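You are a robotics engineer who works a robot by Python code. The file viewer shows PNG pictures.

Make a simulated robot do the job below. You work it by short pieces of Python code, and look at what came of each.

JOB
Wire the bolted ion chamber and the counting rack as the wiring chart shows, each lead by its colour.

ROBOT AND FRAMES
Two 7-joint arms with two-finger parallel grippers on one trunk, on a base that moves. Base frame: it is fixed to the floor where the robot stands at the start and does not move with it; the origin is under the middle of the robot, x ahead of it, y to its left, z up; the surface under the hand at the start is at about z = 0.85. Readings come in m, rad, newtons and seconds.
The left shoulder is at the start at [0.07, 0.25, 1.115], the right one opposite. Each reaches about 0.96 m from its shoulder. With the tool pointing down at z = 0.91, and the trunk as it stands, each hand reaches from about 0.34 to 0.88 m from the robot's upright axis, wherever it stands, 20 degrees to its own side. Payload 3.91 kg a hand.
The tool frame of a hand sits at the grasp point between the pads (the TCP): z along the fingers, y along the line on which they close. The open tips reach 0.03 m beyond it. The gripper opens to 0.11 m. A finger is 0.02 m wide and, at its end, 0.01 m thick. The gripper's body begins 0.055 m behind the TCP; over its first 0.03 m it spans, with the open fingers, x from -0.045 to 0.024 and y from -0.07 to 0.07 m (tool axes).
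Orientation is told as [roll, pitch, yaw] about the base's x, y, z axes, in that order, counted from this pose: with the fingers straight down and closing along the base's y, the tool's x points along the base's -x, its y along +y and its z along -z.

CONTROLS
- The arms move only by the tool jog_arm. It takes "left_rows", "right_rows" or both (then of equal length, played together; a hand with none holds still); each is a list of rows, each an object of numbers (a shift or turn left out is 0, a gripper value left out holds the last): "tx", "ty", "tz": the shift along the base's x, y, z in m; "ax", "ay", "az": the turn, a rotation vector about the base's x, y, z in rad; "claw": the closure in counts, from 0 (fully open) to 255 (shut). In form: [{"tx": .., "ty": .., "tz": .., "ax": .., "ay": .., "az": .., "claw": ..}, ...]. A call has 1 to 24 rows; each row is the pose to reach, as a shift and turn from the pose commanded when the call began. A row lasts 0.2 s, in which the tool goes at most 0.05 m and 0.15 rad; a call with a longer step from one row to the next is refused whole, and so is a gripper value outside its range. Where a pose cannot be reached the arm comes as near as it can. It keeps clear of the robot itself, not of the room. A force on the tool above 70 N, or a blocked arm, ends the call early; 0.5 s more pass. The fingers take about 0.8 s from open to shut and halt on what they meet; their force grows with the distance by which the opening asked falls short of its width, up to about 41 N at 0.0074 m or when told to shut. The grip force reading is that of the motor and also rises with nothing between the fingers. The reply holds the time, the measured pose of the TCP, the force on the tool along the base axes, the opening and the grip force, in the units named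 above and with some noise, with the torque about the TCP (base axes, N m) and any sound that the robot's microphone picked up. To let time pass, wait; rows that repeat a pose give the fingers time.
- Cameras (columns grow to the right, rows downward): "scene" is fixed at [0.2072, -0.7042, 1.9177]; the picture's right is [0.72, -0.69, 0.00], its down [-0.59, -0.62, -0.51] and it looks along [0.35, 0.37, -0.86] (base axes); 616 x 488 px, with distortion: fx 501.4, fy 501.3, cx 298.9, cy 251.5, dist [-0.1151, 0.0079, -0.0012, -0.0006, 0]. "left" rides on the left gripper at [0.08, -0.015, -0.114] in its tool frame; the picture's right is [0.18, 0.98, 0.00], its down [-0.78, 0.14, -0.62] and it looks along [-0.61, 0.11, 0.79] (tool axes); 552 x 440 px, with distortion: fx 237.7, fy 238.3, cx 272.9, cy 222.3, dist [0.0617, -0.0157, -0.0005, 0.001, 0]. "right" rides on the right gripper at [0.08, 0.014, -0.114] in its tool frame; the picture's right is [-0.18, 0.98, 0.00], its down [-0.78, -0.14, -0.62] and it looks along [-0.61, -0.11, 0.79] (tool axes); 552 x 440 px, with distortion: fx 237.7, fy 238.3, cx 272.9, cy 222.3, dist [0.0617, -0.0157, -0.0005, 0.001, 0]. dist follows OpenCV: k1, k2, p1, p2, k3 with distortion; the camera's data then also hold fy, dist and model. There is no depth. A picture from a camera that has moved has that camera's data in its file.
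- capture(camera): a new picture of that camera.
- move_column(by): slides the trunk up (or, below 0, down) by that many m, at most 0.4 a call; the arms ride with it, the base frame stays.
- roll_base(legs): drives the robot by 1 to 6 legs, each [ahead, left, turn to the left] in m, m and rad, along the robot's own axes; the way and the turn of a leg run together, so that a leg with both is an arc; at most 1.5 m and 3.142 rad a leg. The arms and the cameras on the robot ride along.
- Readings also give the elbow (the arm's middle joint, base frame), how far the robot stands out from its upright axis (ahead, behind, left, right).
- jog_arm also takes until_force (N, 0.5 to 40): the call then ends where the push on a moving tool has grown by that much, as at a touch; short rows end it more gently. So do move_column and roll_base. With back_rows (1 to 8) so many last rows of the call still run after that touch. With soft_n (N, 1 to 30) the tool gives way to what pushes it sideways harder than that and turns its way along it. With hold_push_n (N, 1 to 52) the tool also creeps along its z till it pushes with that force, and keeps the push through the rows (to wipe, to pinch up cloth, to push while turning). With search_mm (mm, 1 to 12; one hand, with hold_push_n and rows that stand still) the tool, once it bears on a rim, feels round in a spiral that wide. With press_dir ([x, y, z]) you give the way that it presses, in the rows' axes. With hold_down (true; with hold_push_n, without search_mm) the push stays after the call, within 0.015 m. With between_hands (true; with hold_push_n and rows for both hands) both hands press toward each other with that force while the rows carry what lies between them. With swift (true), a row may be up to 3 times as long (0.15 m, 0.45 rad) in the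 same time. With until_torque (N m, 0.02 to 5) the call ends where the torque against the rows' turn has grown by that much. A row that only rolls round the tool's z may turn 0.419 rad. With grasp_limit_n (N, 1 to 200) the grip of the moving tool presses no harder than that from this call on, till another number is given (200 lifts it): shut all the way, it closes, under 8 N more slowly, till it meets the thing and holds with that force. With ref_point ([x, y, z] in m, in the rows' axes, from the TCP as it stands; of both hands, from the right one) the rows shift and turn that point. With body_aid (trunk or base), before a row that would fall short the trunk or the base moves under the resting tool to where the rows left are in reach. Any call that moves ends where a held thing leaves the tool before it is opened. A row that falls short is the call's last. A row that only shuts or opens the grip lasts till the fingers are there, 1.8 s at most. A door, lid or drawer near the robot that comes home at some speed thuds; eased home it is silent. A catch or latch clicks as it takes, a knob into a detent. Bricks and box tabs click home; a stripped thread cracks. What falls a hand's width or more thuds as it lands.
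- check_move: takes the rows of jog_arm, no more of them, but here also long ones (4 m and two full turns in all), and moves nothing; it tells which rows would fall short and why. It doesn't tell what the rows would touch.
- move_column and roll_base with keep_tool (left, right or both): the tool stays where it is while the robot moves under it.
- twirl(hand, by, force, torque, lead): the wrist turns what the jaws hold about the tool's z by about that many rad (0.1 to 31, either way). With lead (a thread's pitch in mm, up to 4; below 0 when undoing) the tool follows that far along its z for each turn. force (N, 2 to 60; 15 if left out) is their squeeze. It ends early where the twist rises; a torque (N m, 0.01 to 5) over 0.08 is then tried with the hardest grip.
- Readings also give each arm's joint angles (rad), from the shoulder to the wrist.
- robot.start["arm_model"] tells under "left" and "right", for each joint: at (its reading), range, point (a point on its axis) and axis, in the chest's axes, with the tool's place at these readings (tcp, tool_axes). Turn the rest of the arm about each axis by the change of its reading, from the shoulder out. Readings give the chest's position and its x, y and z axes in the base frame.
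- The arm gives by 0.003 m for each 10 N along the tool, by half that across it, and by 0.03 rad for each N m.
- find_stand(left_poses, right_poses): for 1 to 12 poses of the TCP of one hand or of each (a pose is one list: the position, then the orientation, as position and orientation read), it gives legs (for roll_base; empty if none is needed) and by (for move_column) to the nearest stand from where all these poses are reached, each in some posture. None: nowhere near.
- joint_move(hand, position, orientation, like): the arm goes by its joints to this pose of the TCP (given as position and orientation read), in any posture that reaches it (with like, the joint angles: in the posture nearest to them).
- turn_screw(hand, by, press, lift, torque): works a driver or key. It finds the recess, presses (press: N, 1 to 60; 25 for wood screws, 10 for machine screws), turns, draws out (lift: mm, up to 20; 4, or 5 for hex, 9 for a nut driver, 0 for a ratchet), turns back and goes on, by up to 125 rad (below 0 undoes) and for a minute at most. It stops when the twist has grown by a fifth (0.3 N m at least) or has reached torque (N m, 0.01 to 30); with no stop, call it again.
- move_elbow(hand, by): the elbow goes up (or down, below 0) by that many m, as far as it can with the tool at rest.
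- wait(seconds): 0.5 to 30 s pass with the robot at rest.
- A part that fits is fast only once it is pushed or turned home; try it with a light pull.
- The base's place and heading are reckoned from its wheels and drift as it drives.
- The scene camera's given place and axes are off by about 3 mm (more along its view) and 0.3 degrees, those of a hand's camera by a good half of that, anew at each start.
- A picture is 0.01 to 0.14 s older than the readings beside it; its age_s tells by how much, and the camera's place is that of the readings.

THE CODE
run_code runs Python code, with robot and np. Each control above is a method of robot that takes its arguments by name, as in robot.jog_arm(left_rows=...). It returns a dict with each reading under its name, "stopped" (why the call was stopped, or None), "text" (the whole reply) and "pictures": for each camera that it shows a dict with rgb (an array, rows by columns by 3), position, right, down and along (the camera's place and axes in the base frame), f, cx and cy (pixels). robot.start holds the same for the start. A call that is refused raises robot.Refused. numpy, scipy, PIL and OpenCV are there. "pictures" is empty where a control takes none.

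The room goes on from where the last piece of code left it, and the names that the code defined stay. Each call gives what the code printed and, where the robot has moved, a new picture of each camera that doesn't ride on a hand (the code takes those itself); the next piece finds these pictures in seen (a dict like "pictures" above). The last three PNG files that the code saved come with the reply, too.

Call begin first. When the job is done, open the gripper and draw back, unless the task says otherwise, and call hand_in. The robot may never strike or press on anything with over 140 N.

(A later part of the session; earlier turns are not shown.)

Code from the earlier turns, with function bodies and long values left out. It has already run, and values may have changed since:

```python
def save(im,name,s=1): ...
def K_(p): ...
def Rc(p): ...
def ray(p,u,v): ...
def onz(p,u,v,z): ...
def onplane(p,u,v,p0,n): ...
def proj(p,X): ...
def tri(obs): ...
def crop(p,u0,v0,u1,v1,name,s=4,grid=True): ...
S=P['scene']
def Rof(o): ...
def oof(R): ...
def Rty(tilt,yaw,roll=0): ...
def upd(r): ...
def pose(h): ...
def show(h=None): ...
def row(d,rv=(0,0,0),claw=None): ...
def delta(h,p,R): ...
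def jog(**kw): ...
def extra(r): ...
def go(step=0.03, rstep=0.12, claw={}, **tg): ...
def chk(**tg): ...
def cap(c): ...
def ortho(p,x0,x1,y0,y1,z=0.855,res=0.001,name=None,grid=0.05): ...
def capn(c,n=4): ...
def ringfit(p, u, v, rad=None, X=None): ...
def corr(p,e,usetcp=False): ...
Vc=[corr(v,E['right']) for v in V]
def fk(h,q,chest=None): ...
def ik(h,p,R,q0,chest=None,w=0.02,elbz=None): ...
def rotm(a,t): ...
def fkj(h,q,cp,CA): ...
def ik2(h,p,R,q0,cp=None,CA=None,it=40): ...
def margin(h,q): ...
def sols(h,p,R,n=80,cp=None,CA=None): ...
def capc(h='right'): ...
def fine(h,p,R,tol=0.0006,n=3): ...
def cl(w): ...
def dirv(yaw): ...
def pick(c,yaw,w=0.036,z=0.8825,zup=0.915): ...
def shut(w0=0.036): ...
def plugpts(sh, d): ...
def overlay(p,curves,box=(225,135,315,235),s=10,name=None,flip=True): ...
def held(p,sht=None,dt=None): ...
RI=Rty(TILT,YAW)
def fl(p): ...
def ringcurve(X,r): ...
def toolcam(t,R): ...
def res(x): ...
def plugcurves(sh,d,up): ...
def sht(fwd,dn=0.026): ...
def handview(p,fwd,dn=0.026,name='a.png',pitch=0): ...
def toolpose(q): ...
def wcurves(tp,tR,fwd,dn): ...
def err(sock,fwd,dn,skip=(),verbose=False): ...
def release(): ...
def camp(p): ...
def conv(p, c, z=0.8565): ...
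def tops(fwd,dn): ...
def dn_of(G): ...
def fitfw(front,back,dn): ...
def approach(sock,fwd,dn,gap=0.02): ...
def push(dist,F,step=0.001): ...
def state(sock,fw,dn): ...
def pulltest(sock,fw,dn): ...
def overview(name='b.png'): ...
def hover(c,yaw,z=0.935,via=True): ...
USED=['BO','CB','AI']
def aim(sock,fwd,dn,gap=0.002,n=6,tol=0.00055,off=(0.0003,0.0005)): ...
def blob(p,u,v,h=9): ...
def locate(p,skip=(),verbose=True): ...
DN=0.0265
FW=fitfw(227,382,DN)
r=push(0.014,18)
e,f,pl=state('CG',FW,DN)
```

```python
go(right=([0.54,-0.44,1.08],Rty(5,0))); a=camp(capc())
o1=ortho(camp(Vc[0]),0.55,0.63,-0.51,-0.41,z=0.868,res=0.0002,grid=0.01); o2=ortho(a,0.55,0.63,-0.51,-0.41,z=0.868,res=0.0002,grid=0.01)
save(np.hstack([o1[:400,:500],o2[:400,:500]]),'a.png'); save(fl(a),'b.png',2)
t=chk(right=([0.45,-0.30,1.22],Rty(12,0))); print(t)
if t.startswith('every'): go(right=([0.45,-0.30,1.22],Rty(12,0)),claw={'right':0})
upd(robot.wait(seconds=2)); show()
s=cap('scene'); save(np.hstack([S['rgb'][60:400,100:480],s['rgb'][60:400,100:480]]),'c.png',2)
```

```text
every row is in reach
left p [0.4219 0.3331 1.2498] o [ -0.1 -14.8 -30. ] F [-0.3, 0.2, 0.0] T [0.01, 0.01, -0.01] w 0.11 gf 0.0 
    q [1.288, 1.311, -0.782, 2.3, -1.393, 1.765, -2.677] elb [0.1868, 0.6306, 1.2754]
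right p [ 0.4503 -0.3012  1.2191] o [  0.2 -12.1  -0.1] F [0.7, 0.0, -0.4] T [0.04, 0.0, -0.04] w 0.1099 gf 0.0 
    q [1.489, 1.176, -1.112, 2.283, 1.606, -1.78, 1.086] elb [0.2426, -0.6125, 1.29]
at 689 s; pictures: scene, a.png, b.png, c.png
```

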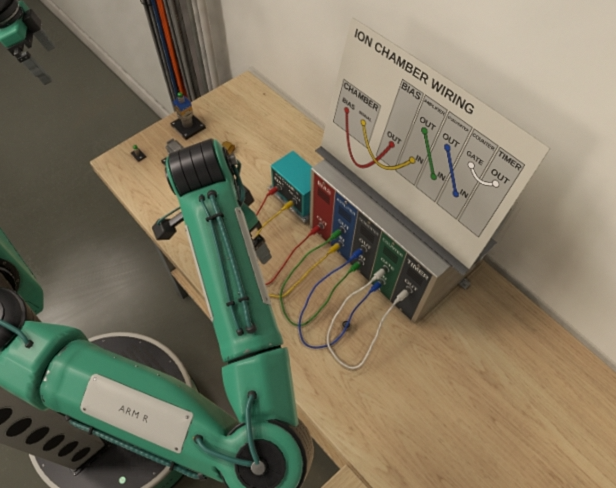

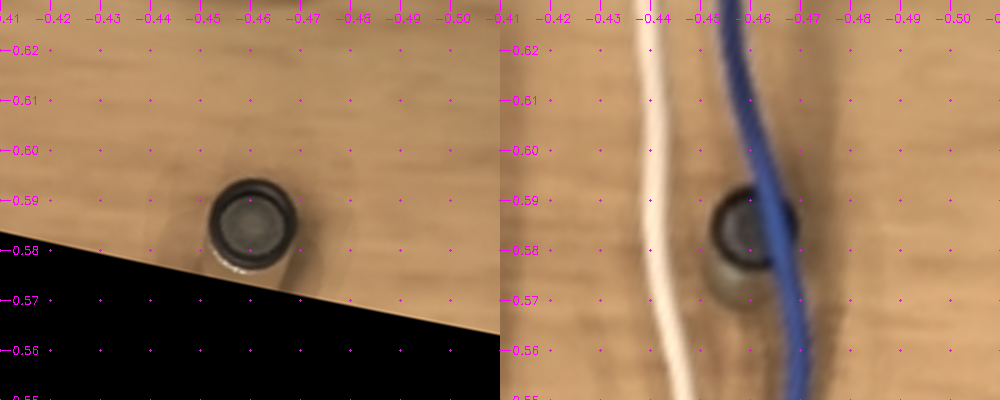

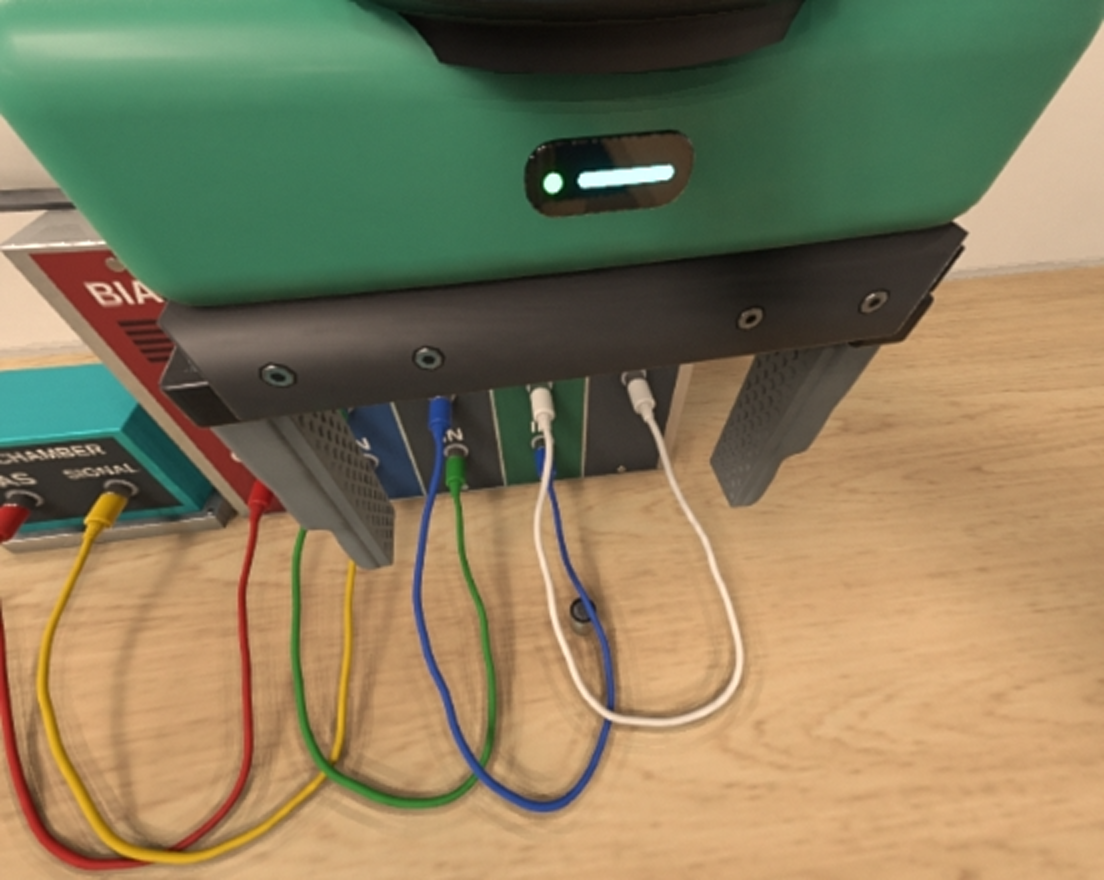

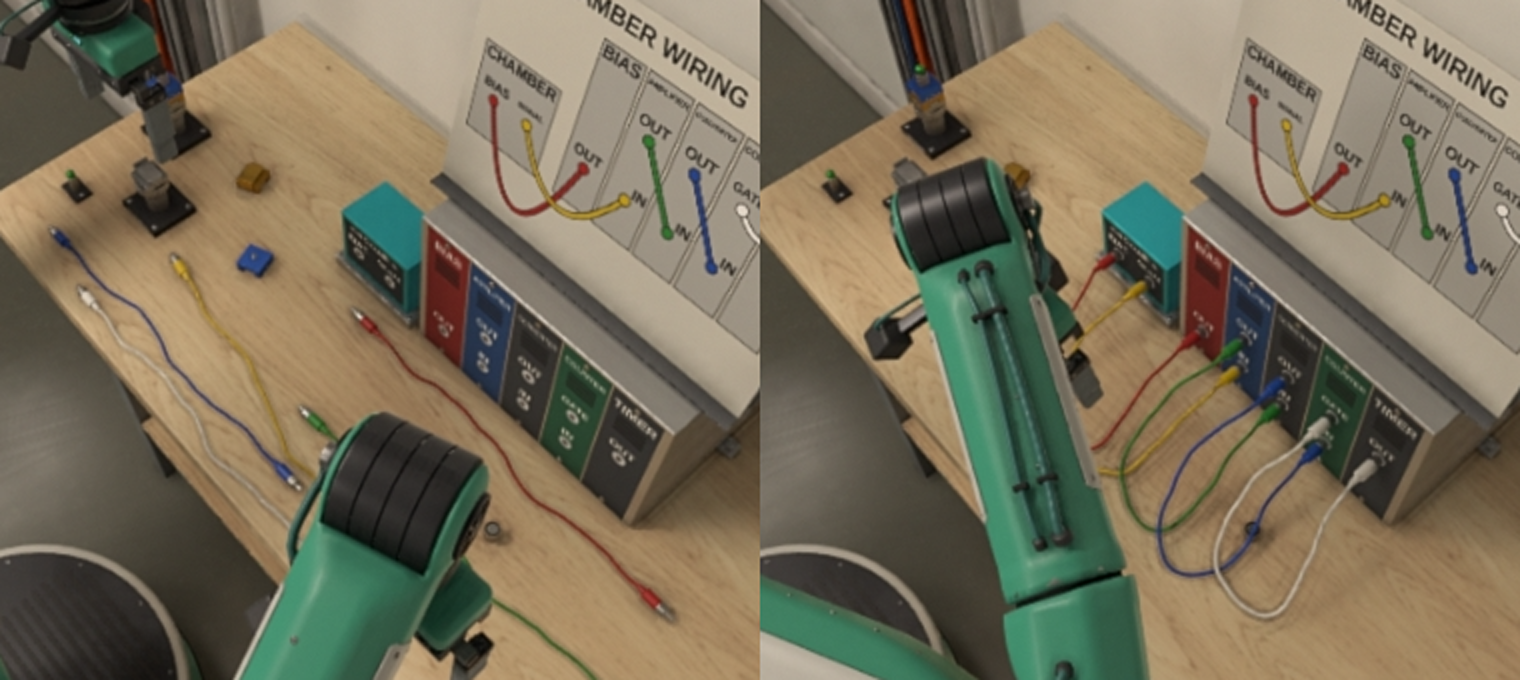

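Request:
hand_in()

```text
Handed in.
```

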